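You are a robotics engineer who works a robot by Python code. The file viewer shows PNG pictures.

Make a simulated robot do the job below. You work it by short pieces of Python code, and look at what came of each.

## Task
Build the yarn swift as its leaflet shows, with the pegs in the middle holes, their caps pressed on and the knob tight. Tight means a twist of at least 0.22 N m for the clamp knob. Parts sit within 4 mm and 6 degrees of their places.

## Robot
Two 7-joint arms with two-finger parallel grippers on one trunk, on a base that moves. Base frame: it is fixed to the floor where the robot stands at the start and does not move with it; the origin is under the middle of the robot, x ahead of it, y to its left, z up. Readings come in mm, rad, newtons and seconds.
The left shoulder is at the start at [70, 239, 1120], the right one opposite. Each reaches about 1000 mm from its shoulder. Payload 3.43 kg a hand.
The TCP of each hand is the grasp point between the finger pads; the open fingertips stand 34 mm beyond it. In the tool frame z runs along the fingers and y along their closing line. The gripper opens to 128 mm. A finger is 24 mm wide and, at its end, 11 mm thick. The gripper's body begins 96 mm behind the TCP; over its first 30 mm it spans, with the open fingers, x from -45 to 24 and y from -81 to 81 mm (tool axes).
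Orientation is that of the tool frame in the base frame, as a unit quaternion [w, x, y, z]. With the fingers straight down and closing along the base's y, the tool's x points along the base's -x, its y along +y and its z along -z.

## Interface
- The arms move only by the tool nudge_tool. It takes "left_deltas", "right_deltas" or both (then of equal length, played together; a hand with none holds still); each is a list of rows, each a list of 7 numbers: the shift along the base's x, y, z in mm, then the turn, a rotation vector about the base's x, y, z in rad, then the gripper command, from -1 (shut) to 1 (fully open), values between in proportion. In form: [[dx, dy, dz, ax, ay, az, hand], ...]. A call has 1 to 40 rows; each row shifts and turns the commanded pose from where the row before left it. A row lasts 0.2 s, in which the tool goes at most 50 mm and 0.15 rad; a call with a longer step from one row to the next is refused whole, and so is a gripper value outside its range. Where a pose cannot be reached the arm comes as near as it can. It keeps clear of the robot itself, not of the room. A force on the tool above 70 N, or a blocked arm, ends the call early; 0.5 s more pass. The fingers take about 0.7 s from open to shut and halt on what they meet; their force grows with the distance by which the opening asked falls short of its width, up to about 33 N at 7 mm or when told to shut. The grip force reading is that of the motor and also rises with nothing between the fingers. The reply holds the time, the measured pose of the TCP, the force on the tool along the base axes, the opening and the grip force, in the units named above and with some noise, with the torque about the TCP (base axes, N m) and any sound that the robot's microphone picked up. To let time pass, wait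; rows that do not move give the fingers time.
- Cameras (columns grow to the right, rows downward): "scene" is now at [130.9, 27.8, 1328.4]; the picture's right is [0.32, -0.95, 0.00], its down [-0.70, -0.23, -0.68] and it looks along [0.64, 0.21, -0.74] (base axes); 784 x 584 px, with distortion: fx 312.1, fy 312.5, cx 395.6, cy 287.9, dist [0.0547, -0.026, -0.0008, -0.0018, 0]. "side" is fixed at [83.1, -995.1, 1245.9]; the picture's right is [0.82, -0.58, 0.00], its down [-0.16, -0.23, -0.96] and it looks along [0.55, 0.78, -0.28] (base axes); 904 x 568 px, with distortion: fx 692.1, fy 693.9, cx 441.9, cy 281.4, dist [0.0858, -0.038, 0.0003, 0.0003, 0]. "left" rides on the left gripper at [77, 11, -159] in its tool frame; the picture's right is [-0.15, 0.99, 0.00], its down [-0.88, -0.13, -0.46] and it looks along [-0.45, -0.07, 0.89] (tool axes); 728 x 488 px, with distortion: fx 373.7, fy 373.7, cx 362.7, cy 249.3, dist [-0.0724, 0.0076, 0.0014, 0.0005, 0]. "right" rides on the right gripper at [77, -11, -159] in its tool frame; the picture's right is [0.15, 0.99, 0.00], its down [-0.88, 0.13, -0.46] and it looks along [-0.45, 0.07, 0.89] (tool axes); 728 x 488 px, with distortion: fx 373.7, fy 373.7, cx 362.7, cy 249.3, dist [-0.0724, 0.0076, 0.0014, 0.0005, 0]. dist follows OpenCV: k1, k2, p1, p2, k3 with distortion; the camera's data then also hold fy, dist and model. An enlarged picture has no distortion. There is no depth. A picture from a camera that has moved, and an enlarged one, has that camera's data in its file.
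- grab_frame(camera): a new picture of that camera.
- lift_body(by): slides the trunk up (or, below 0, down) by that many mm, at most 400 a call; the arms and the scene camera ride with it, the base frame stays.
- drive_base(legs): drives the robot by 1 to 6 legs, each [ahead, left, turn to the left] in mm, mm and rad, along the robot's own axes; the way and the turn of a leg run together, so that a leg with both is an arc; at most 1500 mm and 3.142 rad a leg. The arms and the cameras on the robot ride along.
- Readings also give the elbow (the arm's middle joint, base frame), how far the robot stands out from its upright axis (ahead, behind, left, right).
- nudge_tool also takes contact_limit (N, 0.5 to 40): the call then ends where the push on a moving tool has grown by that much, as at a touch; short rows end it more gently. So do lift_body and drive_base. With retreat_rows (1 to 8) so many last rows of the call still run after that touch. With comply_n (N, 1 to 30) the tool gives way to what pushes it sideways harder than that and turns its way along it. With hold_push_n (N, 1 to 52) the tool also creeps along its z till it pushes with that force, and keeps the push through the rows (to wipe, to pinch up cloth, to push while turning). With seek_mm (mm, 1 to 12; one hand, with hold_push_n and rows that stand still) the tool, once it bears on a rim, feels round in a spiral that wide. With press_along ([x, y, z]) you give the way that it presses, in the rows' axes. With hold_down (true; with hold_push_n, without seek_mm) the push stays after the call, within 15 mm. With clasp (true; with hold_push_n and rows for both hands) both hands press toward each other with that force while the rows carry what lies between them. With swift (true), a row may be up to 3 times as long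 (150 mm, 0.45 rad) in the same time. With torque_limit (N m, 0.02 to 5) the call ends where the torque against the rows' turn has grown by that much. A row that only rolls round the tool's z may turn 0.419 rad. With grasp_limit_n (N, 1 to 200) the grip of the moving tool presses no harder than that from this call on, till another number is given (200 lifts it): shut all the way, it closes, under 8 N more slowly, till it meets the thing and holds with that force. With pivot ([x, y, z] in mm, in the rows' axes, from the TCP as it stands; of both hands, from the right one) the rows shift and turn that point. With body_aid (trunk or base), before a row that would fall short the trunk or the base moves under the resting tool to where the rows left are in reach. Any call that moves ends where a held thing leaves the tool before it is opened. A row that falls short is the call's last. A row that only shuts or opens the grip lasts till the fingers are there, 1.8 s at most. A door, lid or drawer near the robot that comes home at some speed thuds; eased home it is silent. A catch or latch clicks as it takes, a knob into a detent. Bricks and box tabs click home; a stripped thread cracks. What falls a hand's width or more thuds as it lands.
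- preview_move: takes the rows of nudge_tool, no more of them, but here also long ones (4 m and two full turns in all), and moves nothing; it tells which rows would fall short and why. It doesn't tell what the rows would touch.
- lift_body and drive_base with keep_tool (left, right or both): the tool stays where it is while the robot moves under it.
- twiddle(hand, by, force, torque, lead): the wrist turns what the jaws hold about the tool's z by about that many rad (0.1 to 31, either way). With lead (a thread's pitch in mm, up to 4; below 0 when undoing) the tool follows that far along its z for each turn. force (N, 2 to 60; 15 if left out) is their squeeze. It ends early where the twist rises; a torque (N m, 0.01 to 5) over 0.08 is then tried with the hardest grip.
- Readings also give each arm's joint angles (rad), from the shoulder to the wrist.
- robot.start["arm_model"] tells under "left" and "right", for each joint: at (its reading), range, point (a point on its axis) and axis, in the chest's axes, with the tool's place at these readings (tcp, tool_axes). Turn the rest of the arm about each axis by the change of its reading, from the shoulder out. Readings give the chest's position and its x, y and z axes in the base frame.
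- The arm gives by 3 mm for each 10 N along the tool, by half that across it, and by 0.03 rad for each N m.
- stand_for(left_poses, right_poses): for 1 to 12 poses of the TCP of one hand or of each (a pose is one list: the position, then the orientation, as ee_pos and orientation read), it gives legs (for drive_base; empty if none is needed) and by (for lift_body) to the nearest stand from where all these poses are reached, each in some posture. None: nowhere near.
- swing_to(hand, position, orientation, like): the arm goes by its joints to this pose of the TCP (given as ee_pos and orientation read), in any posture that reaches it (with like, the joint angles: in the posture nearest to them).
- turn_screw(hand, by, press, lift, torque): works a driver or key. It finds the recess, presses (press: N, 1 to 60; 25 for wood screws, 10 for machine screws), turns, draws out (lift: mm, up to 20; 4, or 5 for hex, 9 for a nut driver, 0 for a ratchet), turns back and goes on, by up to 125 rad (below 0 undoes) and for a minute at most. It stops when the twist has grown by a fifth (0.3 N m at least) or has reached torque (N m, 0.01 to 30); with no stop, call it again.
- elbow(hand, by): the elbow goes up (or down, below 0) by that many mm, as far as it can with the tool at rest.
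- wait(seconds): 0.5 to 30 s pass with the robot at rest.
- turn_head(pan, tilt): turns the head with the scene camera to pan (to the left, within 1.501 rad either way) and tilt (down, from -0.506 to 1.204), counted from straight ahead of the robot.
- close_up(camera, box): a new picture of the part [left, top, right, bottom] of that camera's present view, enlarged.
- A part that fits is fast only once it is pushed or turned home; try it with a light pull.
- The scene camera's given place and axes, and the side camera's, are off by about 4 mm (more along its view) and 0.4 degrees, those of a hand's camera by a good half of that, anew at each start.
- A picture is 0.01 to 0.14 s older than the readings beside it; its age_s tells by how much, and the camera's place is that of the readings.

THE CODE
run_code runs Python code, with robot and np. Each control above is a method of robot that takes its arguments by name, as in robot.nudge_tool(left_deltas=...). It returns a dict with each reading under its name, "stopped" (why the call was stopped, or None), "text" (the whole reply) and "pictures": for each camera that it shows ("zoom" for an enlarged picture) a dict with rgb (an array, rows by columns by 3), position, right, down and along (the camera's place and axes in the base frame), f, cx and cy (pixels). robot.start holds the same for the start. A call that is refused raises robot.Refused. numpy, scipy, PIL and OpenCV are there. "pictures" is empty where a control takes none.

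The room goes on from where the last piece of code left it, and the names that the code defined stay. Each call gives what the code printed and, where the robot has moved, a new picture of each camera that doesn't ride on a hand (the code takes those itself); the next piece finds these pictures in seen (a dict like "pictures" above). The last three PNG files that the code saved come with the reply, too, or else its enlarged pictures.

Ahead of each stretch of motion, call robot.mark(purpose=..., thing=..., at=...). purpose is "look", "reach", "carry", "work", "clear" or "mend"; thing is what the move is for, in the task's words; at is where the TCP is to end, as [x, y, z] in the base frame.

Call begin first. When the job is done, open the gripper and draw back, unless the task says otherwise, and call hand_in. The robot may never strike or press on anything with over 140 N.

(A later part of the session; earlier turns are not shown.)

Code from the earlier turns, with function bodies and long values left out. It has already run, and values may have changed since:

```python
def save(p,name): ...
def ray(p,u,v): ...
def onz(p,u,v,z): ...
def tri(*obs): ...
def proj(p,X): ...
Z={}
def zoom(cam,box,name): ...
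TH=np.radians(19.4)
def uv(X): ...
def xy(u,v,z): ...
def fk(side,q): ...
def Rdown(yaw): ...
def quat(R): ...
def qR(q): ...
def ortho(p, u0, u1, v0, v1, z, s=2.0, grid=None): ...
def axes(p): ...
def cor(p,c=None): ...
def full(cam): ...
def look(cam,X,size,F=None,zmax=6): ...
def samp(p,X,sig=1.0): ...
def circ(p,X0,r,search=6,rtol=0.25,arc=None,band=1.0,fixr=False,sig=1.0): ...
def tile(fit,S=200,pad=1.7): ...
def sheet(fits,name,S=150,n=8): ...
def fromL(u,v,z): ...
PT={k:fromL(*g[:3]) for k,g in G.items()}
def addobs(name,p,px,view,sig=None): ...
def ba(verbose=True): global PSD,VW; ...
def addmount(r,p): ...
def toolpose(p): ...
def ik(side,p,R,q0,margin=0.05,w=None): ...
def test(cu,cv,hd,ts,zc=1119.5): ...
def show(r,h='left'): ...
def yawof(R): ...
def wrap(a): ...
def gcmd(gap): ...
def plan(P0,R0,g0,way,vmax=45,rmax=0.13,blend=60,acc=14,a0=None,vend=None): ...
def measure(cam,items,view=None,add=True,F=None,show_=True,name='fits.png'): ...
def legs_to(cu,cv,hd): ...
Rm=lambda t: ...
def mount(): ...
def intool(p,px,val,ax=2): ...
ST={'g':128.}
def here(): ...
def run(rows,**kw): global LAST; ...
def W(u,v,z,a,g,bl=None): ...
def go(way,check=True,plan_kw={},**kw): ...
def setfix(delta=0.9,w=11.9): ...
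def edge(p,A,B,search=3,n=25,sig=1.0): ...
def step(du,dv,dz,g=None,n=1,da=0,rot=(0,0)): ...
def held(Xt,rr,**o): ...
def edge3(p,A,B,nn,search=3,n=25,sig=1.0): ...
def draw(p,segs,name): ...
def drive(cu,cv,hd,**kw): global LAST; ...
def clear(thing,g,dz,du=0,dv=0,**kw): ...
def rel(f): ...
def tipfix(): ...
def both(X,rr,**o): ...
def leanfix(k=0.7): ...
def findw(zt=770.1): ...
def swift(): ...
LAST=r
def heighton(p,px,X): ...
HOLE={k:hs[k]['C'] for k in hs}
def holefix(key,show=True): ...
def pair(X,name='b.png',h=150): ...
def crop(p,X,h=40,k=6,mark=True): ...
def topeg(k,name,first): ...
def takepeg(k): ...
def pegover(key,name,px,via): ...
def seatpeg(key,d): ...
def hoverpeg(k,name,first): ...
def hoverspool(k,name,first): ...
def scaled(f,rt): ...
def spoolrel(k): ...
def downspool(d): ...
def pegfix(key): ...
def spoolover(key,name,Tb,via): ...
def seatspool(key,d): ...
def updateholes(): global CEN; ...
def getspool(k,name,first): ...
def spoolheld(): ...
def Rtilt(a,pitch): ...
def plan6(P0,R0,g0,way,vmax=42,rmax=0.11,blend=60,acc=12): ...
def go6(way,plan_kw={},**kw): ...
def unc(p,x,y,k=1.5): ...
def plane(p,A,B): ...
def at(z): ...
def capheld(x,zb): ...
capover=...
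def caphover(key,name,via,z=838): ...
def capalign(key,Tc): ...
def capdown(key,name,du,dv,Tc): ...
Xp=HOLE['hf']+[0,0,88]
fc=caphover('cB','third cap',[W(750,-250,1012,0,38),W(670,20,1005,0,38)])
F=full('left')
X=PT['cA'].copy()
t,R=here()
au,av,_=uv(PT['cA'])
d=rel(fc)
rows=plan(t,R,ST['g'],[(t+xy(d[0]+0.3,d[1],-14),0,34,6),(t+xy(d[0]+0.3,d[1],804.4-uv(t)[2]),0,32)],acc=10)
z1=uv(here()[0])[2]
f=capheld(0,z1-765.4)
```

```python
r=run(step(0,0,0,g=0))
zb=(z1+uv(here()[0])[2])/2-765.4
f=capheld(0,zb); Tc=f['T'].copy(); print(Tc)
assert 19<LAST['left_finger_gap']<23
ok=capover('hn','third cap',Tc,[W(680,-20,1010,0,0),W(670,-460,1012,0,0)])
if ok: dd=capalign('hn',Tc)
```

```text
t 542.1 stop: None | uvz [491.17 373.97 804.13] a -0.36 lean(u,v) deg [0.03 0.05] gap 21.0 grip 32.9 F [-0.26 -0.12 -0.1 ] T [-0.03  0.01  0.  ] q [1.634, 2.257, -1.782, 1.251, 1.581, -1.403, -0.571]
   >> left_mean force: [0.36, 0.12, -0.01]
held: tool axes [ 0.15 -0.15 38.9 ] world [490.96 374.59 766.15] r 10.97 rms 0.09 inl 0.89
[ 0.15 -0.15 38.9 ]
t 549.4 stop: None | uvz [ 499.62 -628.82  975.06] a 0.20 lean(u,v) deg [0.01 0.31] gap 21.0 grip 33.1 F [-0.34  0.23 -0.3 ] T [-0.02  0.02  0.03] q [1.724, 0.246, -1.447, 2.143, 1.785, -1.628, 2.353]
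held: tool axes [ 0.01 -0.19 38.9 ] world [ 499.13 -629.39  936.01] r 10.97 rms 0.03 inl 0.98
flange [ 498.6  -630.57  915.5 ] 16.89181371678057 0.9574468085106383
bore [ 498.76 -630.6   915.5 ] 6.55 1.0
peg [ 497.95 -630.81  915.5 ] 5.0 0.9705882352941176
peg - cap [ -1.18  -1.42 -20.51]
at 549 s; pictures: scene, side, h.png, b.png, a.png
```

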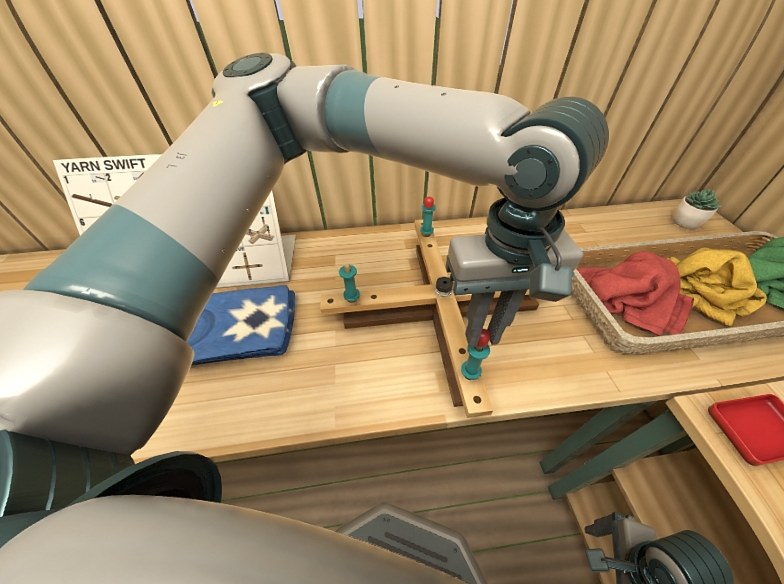

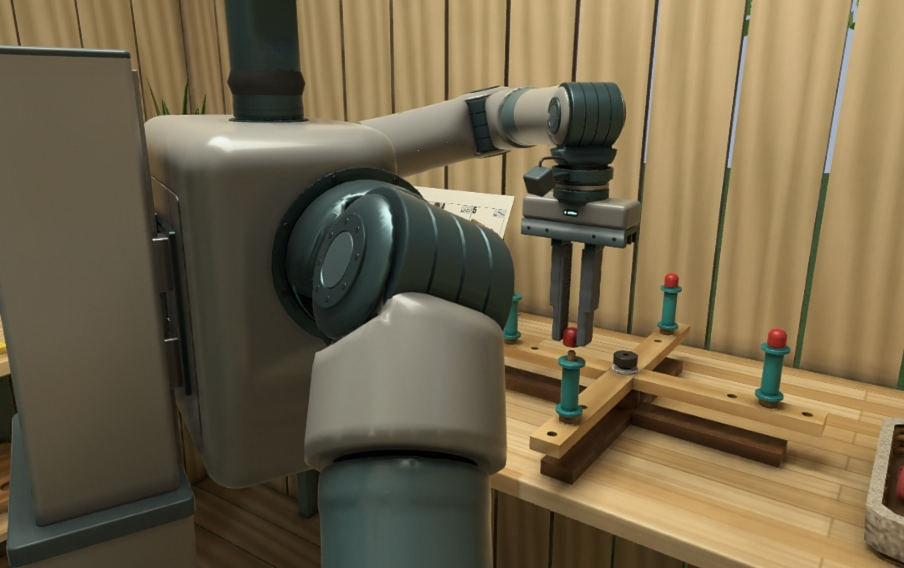

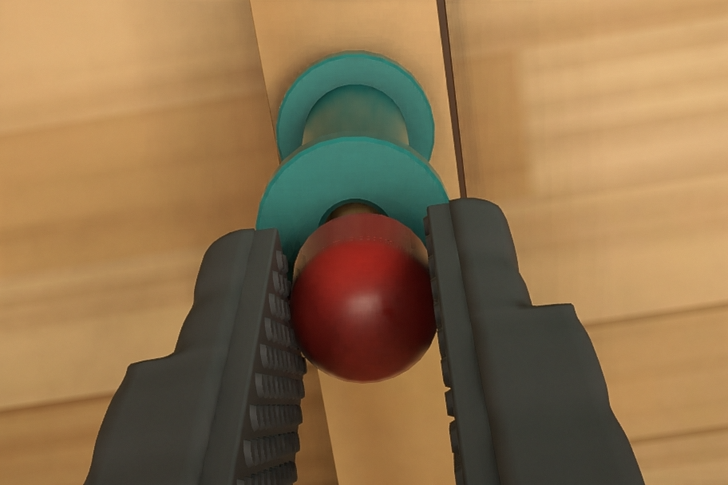

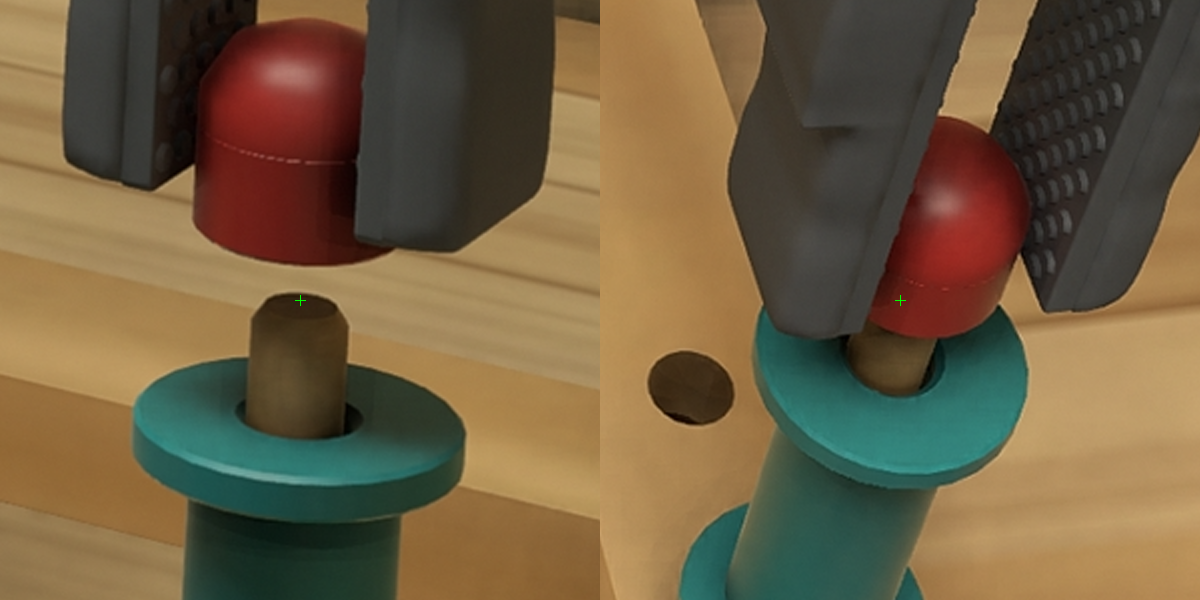

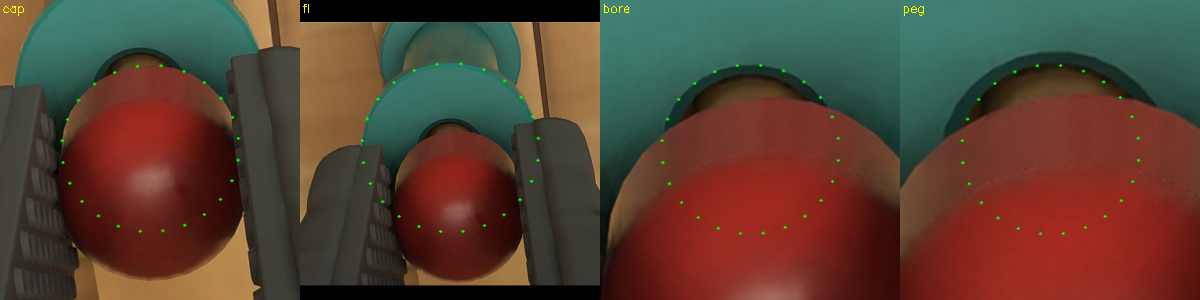

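```python
r=capdown('hn','third cap',-0.9,-1.0,Tc)
Xp=HOLE['hn']+[0,0,88]
if 'snap' in r['text']:
    t,R=here(); robot.mark(purpose='work',thing='third cap',at=(t-[0,0,1]).tolist())
    r=run(step(0,0,0,g=0,n=5),hold_push_n=14); f=capheld(Tc[0],Tc[2])
Z['pressed']=pair(Xp,h=200);
```

```text
t 551.6 stop: None | uvz [ 498.07 -629.44  957.49] a 0.21 lean(u,v) deg [0.03 0.26] gap 21.0 grip 32.4 F [0.9  0.74 2.7 ] T [ 0.01 -0.07  0.02] q [1.696, 0.243, -1.473, 2.155, 1.744, -1.614, 2.363]
   >> heard: snap
t 552.8 stop: None | uvz [ 497.56 -630.36  955.98] a 0.22 lean(u,v) deg [0.34 0.23] gap 21.0 grip 33.2 F [ 1.12  0.77 14.3 ] T [ 0.04 -0.14  0.01] q [1.695, 0.243, -1.475, 2.155, 1.738, -1.614, 2.365]
   >> left_mean force: [0.51, 0.84, 11.27]
held: tool axes [-0.   -0.16 38.9 ] world [ 498.67 -630.92  917.45] r 10.97 rms 0.02 inl 0.98
at 553 s; pictures: scene, side, b.png
```

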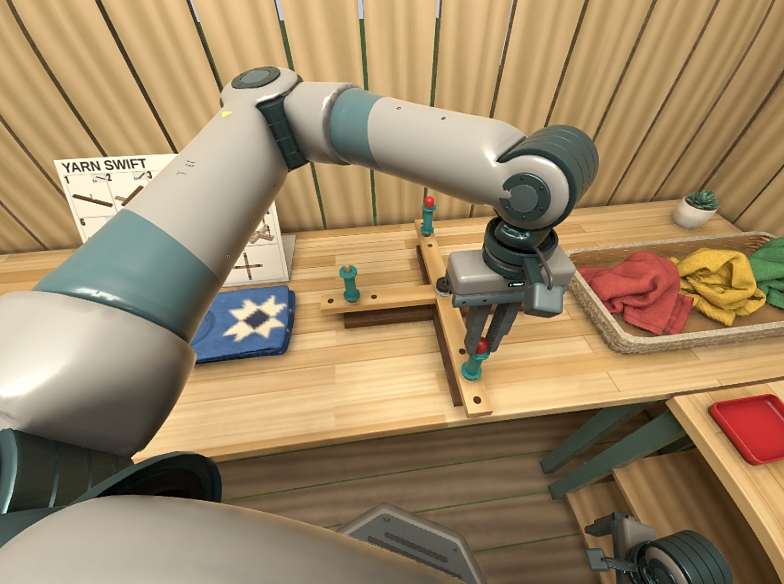

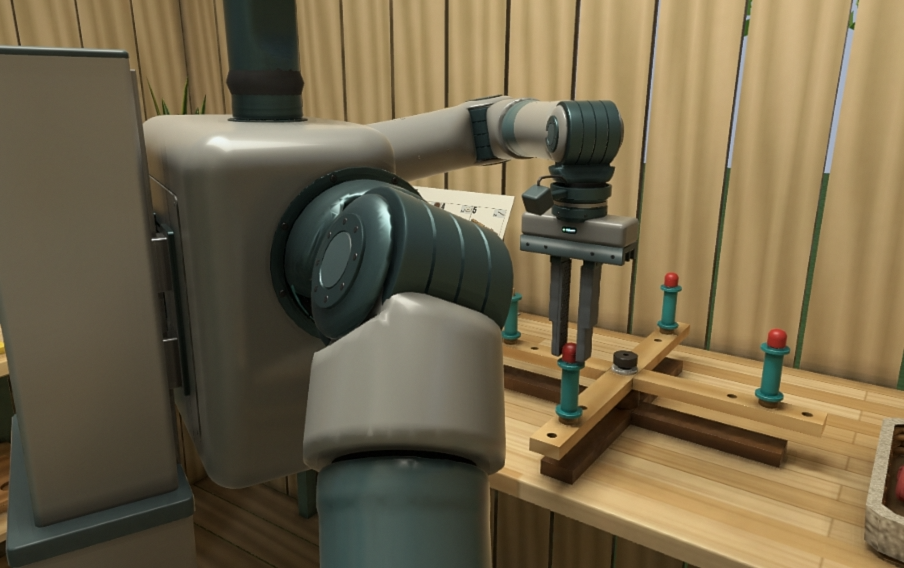

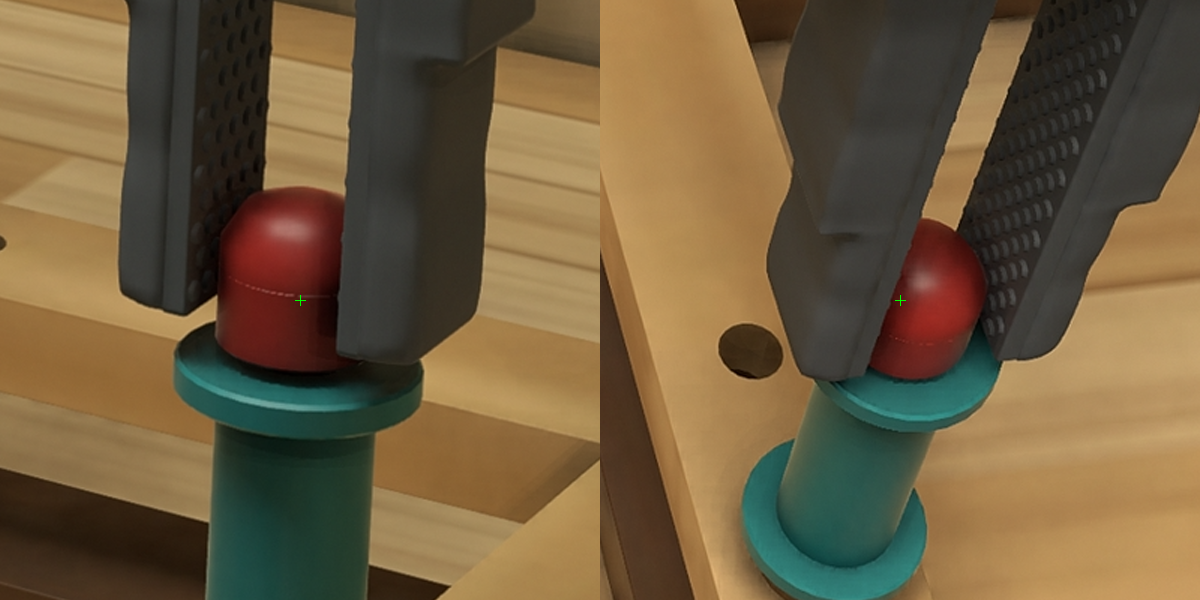

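```python
t,R=here()
robot.mark(purpose='work',thing='third cap',at=(t+[0,0,3.5]).tolist())
r=run(step(0,0,10,g=0,n=3),contact_limit=20)
Z['pulled']=pair(Xp,h=200);
```

```text
t 553.9 stop: None | uvz [ 498.08 -630.34  961.22] a 0.12 lean(u,v) deg [0.16 0.31] gap 21.0 grip 32.9 F [ 0.88 -0.2  -0.4 ] T [ 0.06 -0.09 -0.01] q [1.703, 0.241, -1.468, 2.152, 1.752, -1.618, 2.361]
at 554 s; pictures: scene, side, b.png
```

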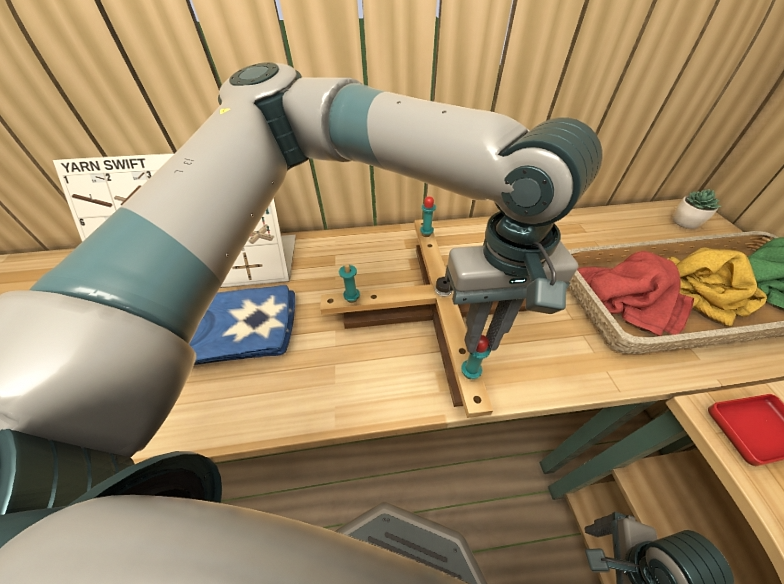

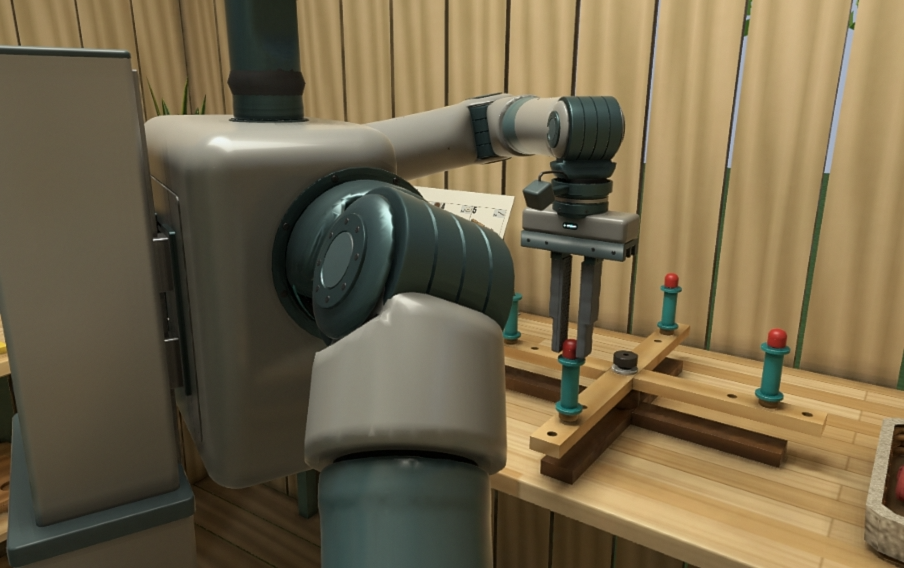

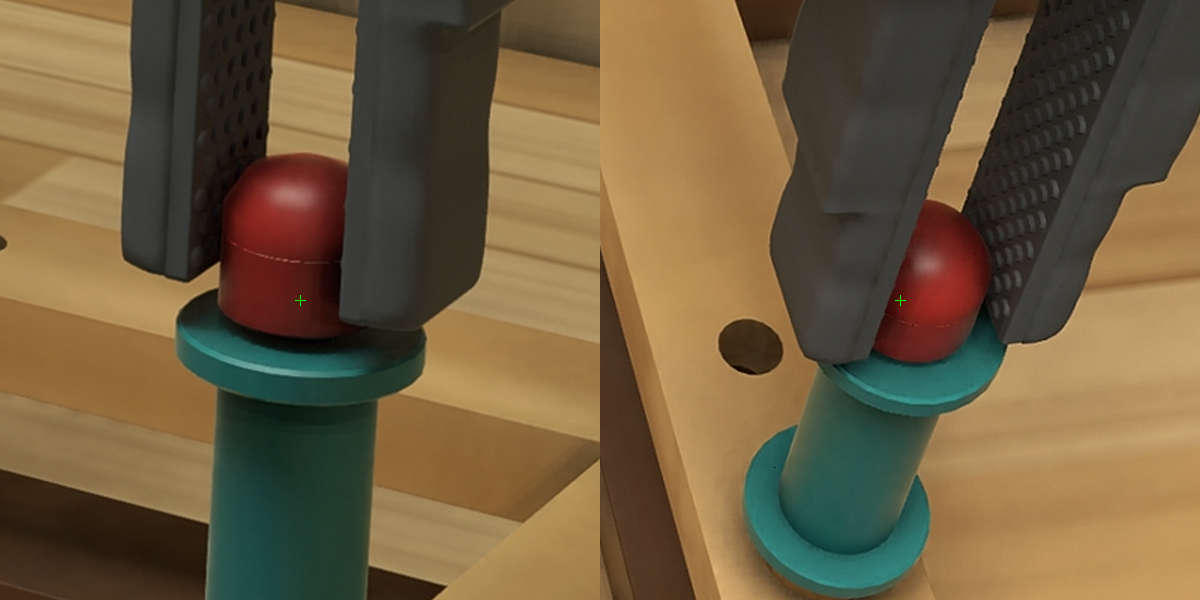

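```python
t,R=here()
robot.mark(purpose='work',thing='third cap',at=(t-[0,0,3.6]).tolist())
r=run(step(0,0,-4.6,g=0,n=2))
r=clear('third cap',38,52)
Z['cap3done']=pair(Xp,h=200)
au,av,_=uv(PT['cA'])
test(135,-445,-25,[('cA',au,av,804.4,0),('cAh',au,av,838,0),('cAhh',au,av,880,0),('cB',491,373,804.4,0)])
t,R=here()
way=[W(670,-460,1012,0,38),W(670,20,1005,0,38),W(au+12,av-40,880,0,38,40),W(au,av,838,0,38)]
rows=plan(t,R,ST['g'],way,blend=200,acc=13,vmax=48); print(len(rows))
print(robot.preview_move(left_deltas=rows[:40])['text'])
```

```text
t 555.0 stop: None | uvz [ 497.9  -629.06  956.6 ] a 0.17 lean(u,v) deg [0.16 0.24] gap 21.0 grip 32.6 F [ 1.04 -0.05  1.  ] T [ 0.02 -0.13 -0.02] q [1.696, 0.243, -1.473, 2.157, 1.744, -1.614, 2.365]
t 556.7 stop: None | uvz [ 497.69 -630.51 1008.34] a 0.15 lean(u,v) deg [0.09 0.4 ] gap 37.9 grip 0.0 F [-0.22 -0.03 -0.6 ] T [-0.03  0.01 -0.02] q [1.773, 0.239, -1.403, 2.115, 1.852, -1.656, 2.342]
cA err 1.6 [ 2.03  1.84 -1.82  0.17  1.36 -1.48 -1.21] elbow [ 407.  155. 1076.]
cAh err 0.0 [ 1.84  1.87 -1.7   0.27  1.43 -1.53 -1.16] elbow [ 391.  160. 1092.]
cAhh err 0.0 [ 1.65  1.88 -1.53  0.33  1.45 -1.59 -1.12] elbow [ 380.  163. 1115.]
cB err 0.0 [ 1.78  2.26 -1.75  1.22  1.45 -1.52 -0.58] elbow [ 225.  162. 1062.]
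29
every row is in reach
at 557 s; pictures: scene, side, b.png
```

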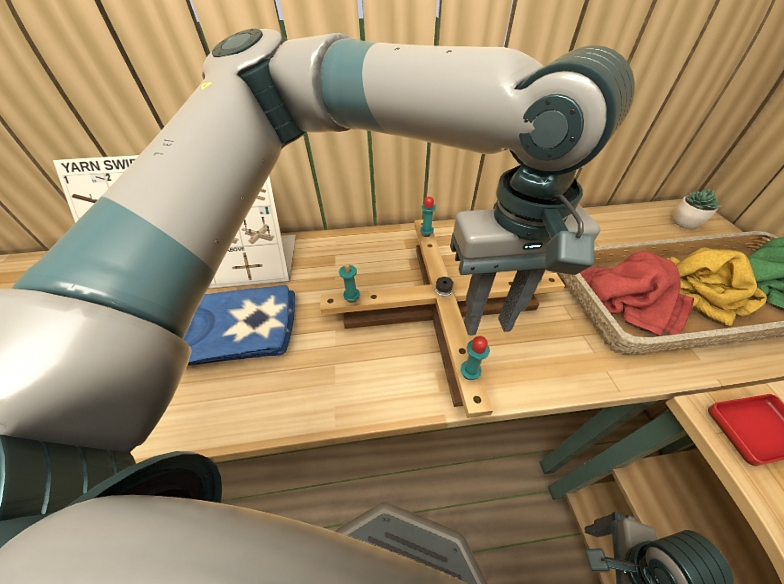

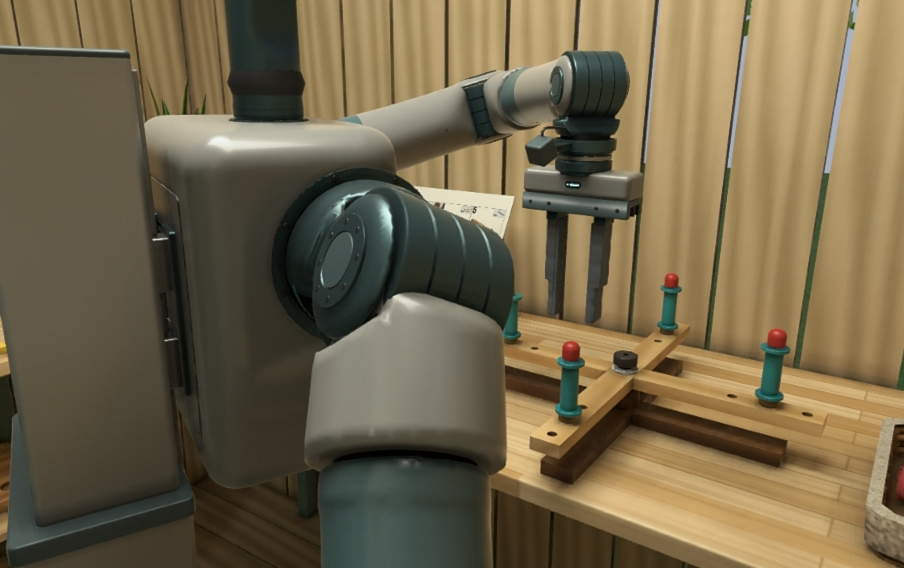

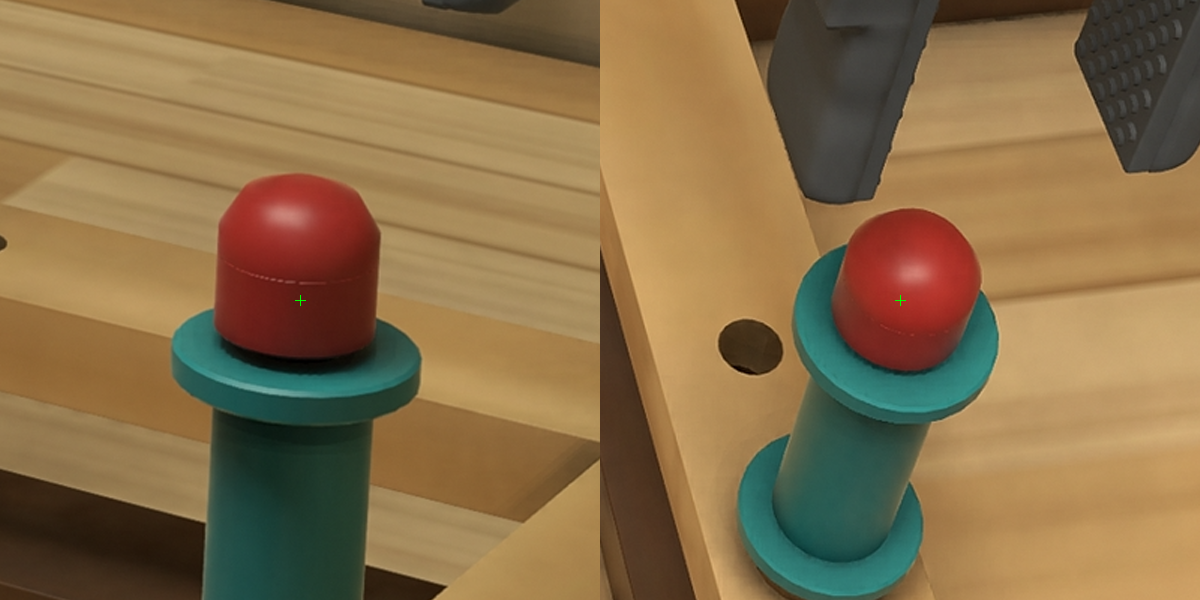

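```python
x,y,h=LAST['robot x, y, heading']; cu,cv,_=uv([x,y,0]); print(cu,cv,np.degrees(h-TH))
test(cu,cv+70,np.degrees(h-TH),[('cA',au,av,804.4,0),('cAh',au,av,960,0),('hl',694,-433,957,0),('hlh',694,-433,1010,0)])
robot.mark(purpose='reach',thing='fourth cap',at=xy(au,av,804.4).tolist())
r=drive(cu,cv+70,np.degrees(h-TH))
print(uv(here()[0]))
```

```text
134.98123489760266 -445.21356249054026 -25.01498639228207
cA err 0.0 [ 1.8   2.17 -1.76  1.01  1.46 -1.51 -0.71] elbow [ 264.  237. 1066.]
cAh err 0.0 [ 1.57  2.14 -1.32  1.01  1.43 -1.79 -0.71] elbow [ 268.  241. 1128.]
hl err 0.0 [ 1.54  0.71 -1.32  2.02  1.65 -1.79  1.75] elbow [ 716. -102. 1119.]
hlh err 0.0 [ 1.65  0.7  -1.33  1.98  1.75 -1.82  1.75] elbow [ 715. -106. 1158.]
t: 558.4
left_ee_pos: [654.8, -363.1, 1008.2]
left_orientation: [0.001, -0.169, 0.986, 0.003]
left_contact_force: [-0.3, 0.6, -0.4]
left_ft_torque: [0.0, 0.0, -0.03]
left_finger_gap: 37.9
left_gripper_force: 0.1
left_joint angles: [1.775, 0.239, -1.403, 2.115, 1.854, -1.656, 2.344]
left_elbow: [761.8, -44.8, 1206.3]
right_ee_pos: [467.4, -651.3, 561.2]
right_orientation: [0.0, 0.74, 0.672, -0.002]
right_contact_force: [-0.2, 0.4, -0.4]
right_ft_torque: [-0.02, -0.01, -0.01]
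right_finger_gap: 128.0
right_gripper_force: 0.1
right_joint angles: [-0.431, 0.618, -0.197, 2.318, -2.691, 1.7, -1.033]
right_elbow: [157.5, -783.2, 782.9]
trunk travel left (down, up): [-600.0, 340.0]
robot x, y, heading: [251.8, -307.2, -0.103]
stands out: [563.0, 299.0, 381.0, 565.0]
chest position: [254.4, -309.0, 1119.3]
chest axes: [[0.9951, -0.0988, -0.0025], [0.0988, 0.9951, 0.0014], [0.0024, -0.0016, 1.0]]
head pan, tilt: [0.323, 0.824]
stand [ 135.46 -373.4     0.  ] -25.301465289847478
[ 496.83 -559.94 1008.57]
at 558 s; pictures: scene, side
```

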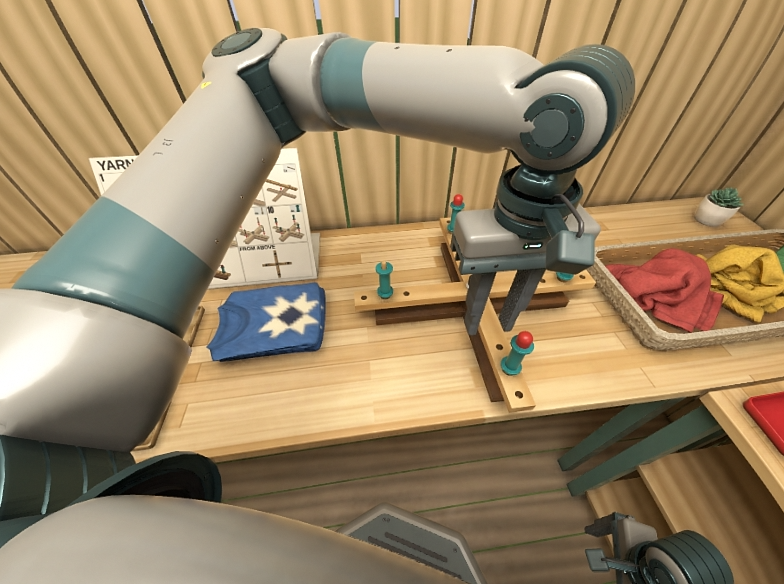

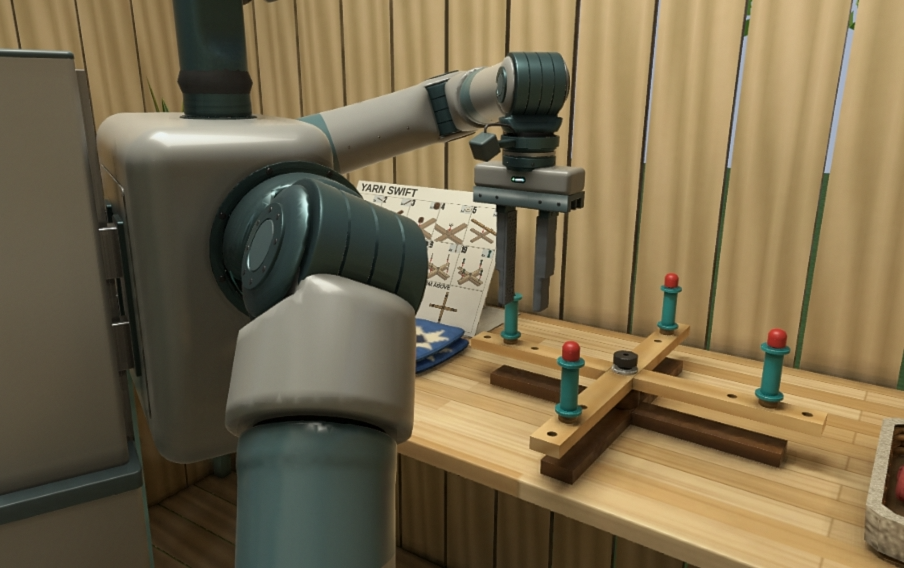

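```python
fc=caphover('cA','fourth cap',[W(670,-390,1012,0,38),W(675,60,1005,0,38)])
```

```text
t 565.5 stop: None | uvz [500.98 478.95 838.57] a 0.04 lean(u,v) deg [ 0.06 -0.08] gap 37.9 grip 0.1 F [0.07 0.19 0.5 ] T [ 0.    0.01 -0.01] q [1.587, 2.178, -1.702, 1.063, 1.621, -1.463, -0.679]
[500.49 479.91 765.4 ] 10.75499191249703 0.8723404255319149
target from TCP (u,v,z) [ -1.12   0.48 -72.34] lean [ 0.09 -0.13]
at 565 s; pictures: scene, side, f.png, h.png, a.png
```

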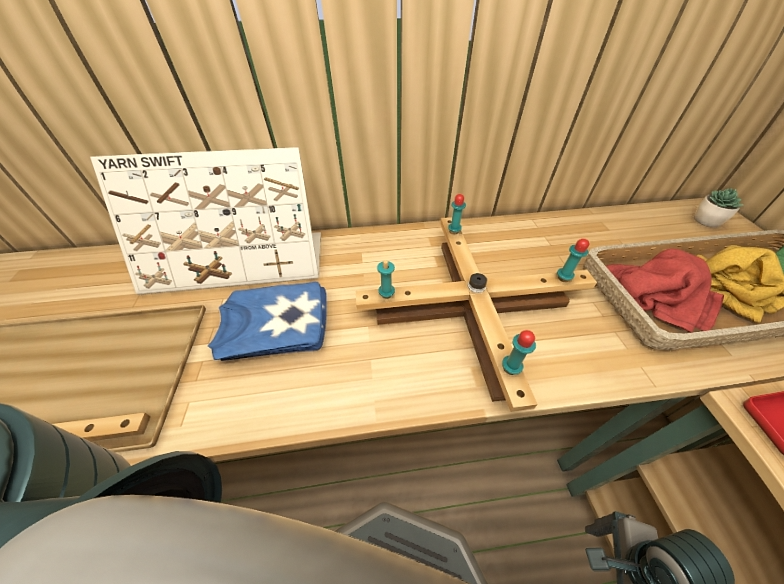

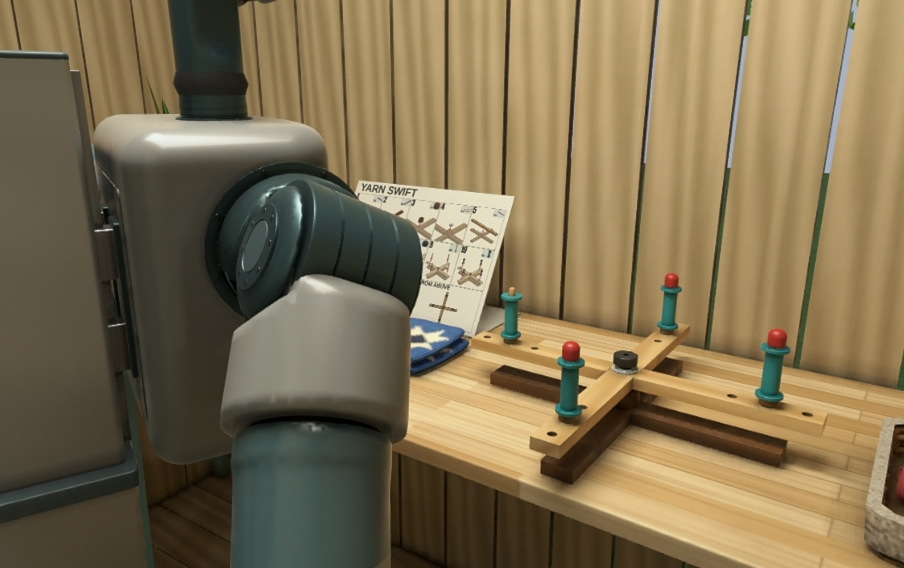

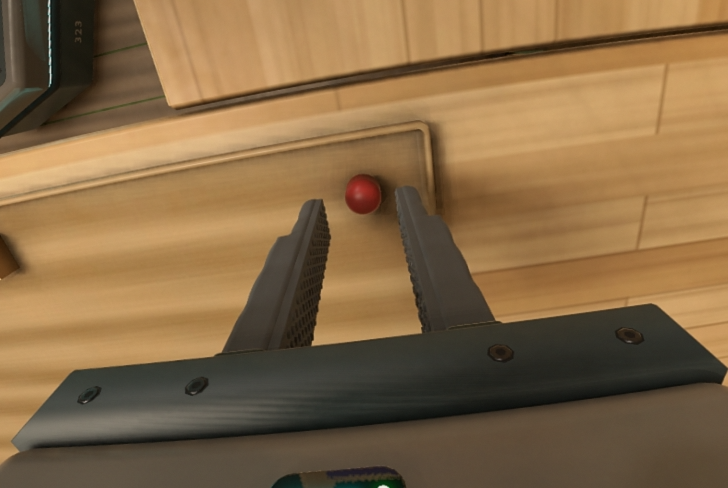

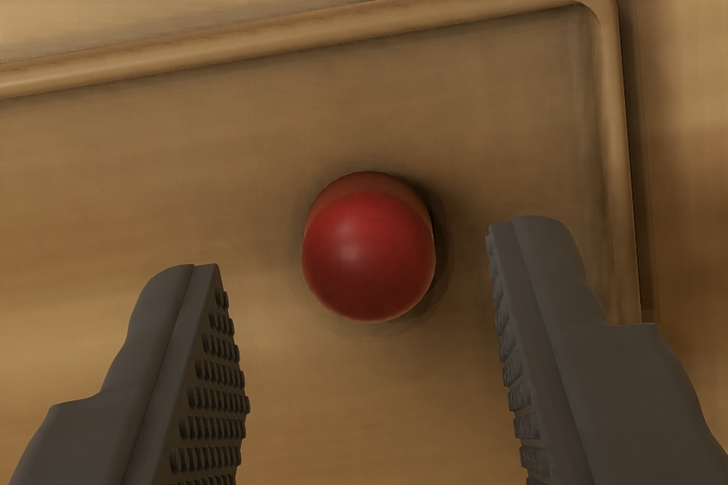

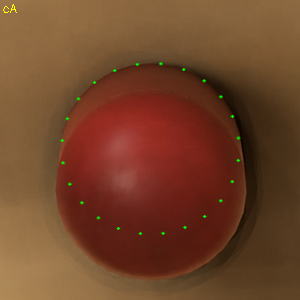

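```python
updateholes(); print({k:uv(v) for k,v in HOLE.items()})
d=rel(fc); t,R=here()
rows=plan(t,R,ST['g'],[(t+xy(d[0]+0.3,d[1],-14),0,34,6),(t+xy(d[0]+0.3,d[1],804.4-uv(t)[2]),0,32)],acc=10)
r=run(rows)
z1=uv(here()[0])[2]
f=capheld(0,z1-765.4); sheet([('cA',f)],'a.png',S=300)
if abs(f['T'][0])<3 and abs(f['T'][1])<2 and f['inl']>0.7 and r['stopped'] is None:
    r=run(step(0,0,0,g=0))
    zb=(z1+uv(here()[0])[2])/2-765.4
    f=capheld(0,zb); Tc=f['T'].copy(); print(Tc)
```

```text
swift centre [ 694.76 -628.33] heading 0.31 from 7 holes, max err 0.69
{'hl': array([ 693.71, -433.33,  835.5 ]), 'hr': array([ 695.8 , -823.33,  835.5 ]), 'hf': array([ 889.75, -627.29,  835.5 ]), 'hn': array([ 499.76, -629.38,  835.5 ])}
target from TCP (u,v,z) [ -1.12   0.48 -72.34] lean [ 0.09 -0.13]
t 567.0 stop: None | uvz [498.9  479.59 803.4 ] a 0.07 lean(u,v) deg [-0.02  0.1 ] gap 33.2 grip 0.1 F [ 0.28 -0.1   0.6 ] T [ 0.01 -0.01  0.  ] q [1.646, 2.175, -1.794, 1.051, 1.611, -1.407, -0.682]
held: tool axes [-0.39  0.49 38.  ] world [499.36 479.77 765.1 ] r 10.97 rms 0.06 inl 0.86
t 567.6 stop: None | uvz [499.52 477.6  804.93] a 0.06 lean(u,v) deg [-0.02 -0.02] gap 20.9 grip 32.8 F [ 1.62  0.38 -0.3 ] T [-0.04  0.03  0.05] q [1.646, 2.175, -1.792, 1.051, 1.613, -1.408, -0.682]
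   >> left_mean force: [0.17, -0.07, 0.01]
held: tool axes [-0.67 -0.16 38.76] world [500.71 477.25 765.89] r 10.97 rms 0.02 inl 0.80
[-0.67 -0.16 38.76]
at 568 s; pictures: scene, side, a.png
```

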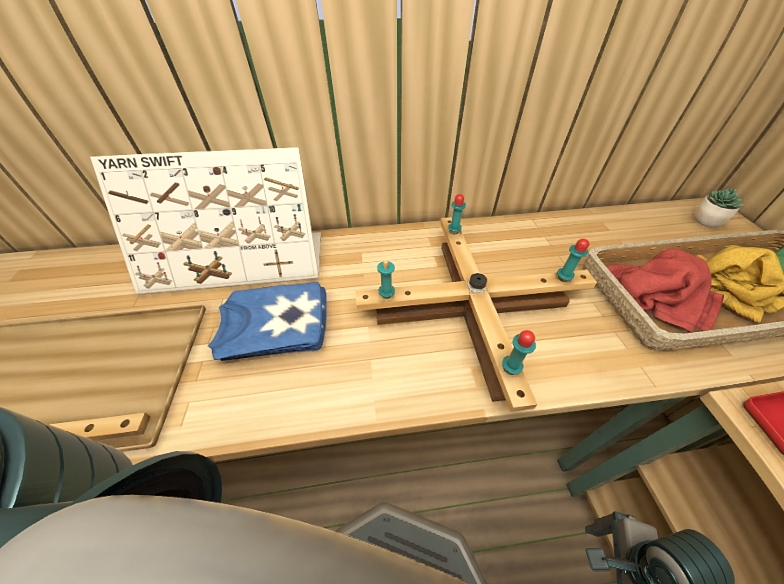

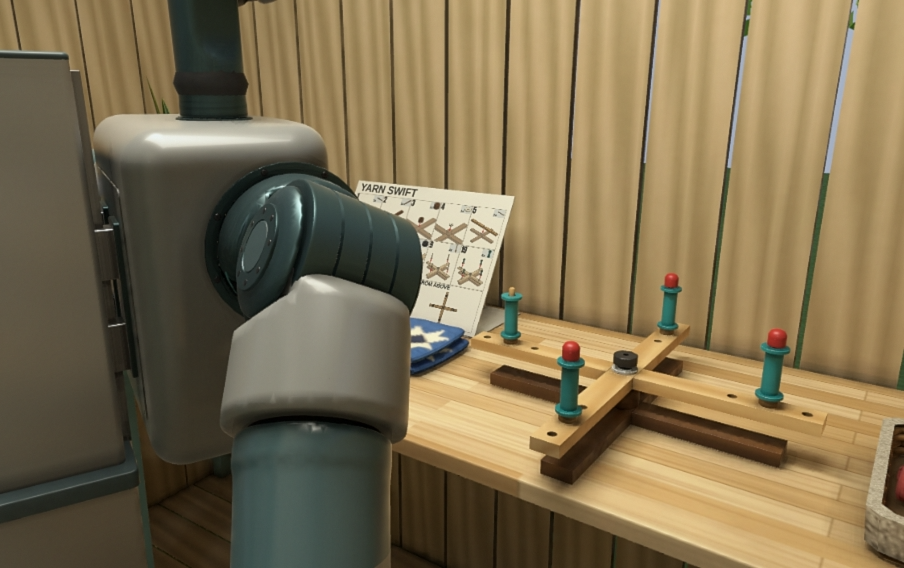

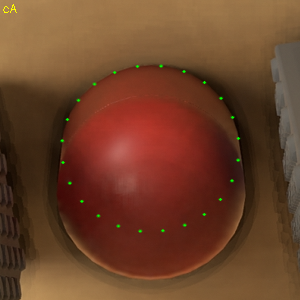

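```python
ok=capover('hl','fourth cap',Tc,[W(690,70,1010,0,0)])
if ok: dd=capalign('hl',Tc)
```

```text
t 574.4 stop: None | uvz [ 692.45 -431.53  974.18] a 0.08 lean(u,v) deg [-0.08  0.25] gap 20.9 grip 32.4 F [-0.06  0.44  0.6 ] T [0. 0. 0.] q [1.676, 0.717, -1.443, 2.019, 1.726, -1.714, 1.758]
held: tool axes [-0.78 -0.18 38.76] world [ 693.34 -431.27  935.59] r 10.97 rms 0.04 inl 1.00
flange [ 693.93 -433.26  915.5 ] 17.013844873442693 1.0
bore [ 694.04 -433.3   915.5 ] 6.55 0.825
peg [ 693.83 -432.37  915.5 ] 5.0 0.5588235294117647
peg - cap [  0.49  -1.1  -20.09]
at 574 s; pictures: scene, side, h.png, b.png, a.png
```

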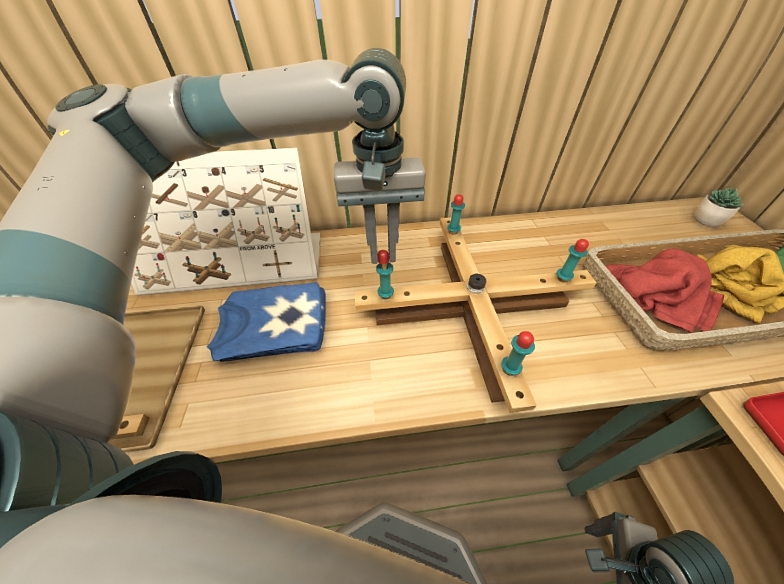

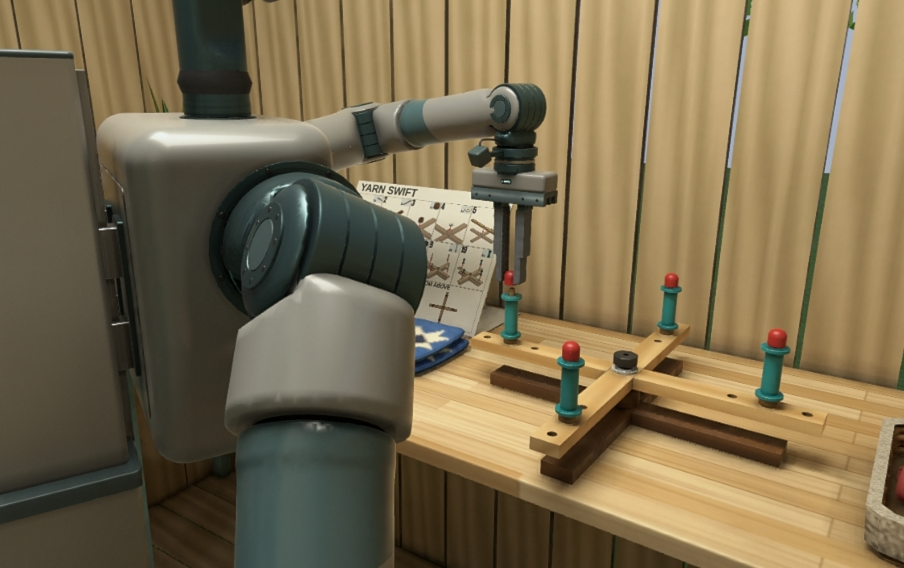

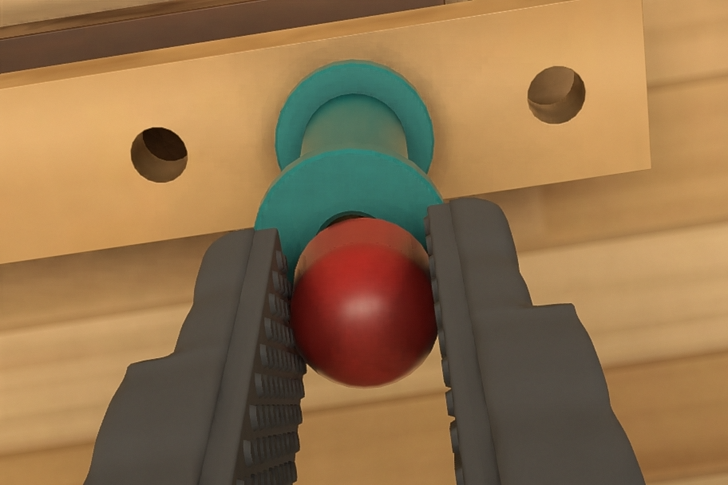

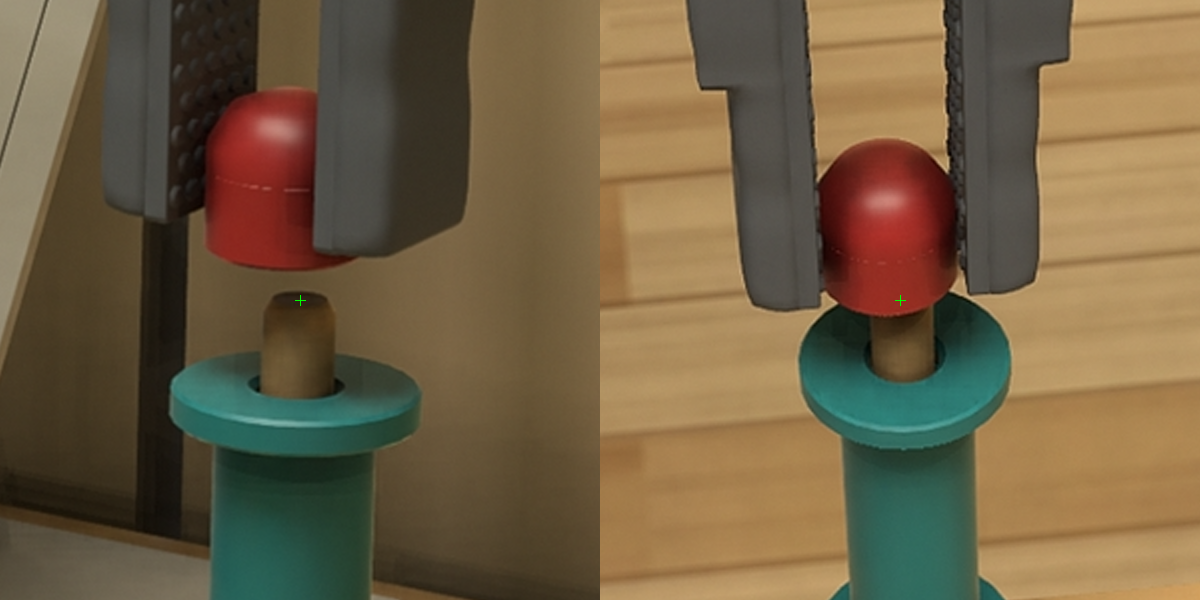

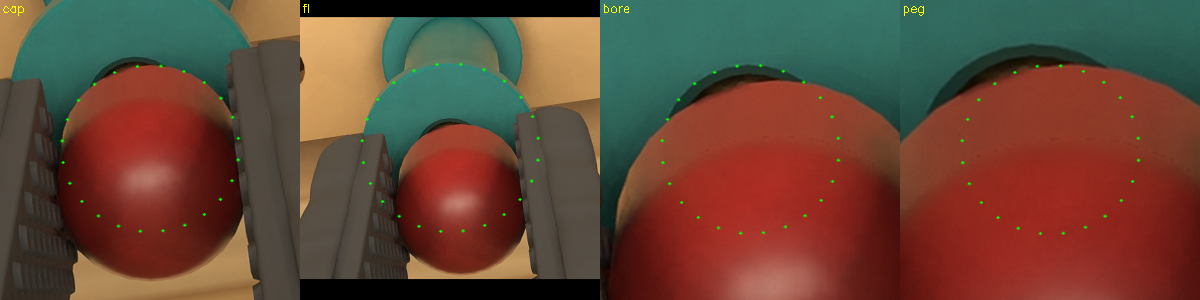

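```python
r=capdown('hl','fourth cap',0.8,-1.7,Tc)
Xp=HOLE['hl']+[0,0,88]
if 'snap' in r['text']:
    t,R=here(); robot.mark(purpose='work',thing='fourth cap',at=(t-[0,0,1]).tolist())
    r=run(step(0,0,0,g=0,n=5),hold_push_n=14); f=capheld(Tc[0],Tc[2])
Z['pressed']=pair(Xp,h=200);
```

```text
t 576.5 stop: None | uvz [ 693.66 -433.4   957.76] a 0.07 lean(u,v) deg [0.14 0.15] gap 20.9 grip 33.0 F [ 0.56 -0.52  3.4 ] T [ 0.05 -0.03 -0.01] q [1.648, 0.716, -1.456, 2.023, 1.693, -1.695, 1.758]
   >> heard: snap
t 577.7 stop: None | uvz [ 693.25 -433.97  957.21] a 0.07 lean(u,v) deg [0.13 0.17] gap 20.9 grip 32.4 F [-0.11  0.89 13.1 ] T [ 0.15 -0.03  0.01] q [1.646, 0.714, -1.456, 2.019, 1.691, -1.696, 1.756]
   >> left_mean force: [-0.28, 0.78, 11.06]
held: tool axes [-0.75 -0.18 38.76] world [ 693.24 -434.23  918.16] r 10.97 rms 0.02 inl 1.00
at 578 s; pictures: scene, side, b.png
```

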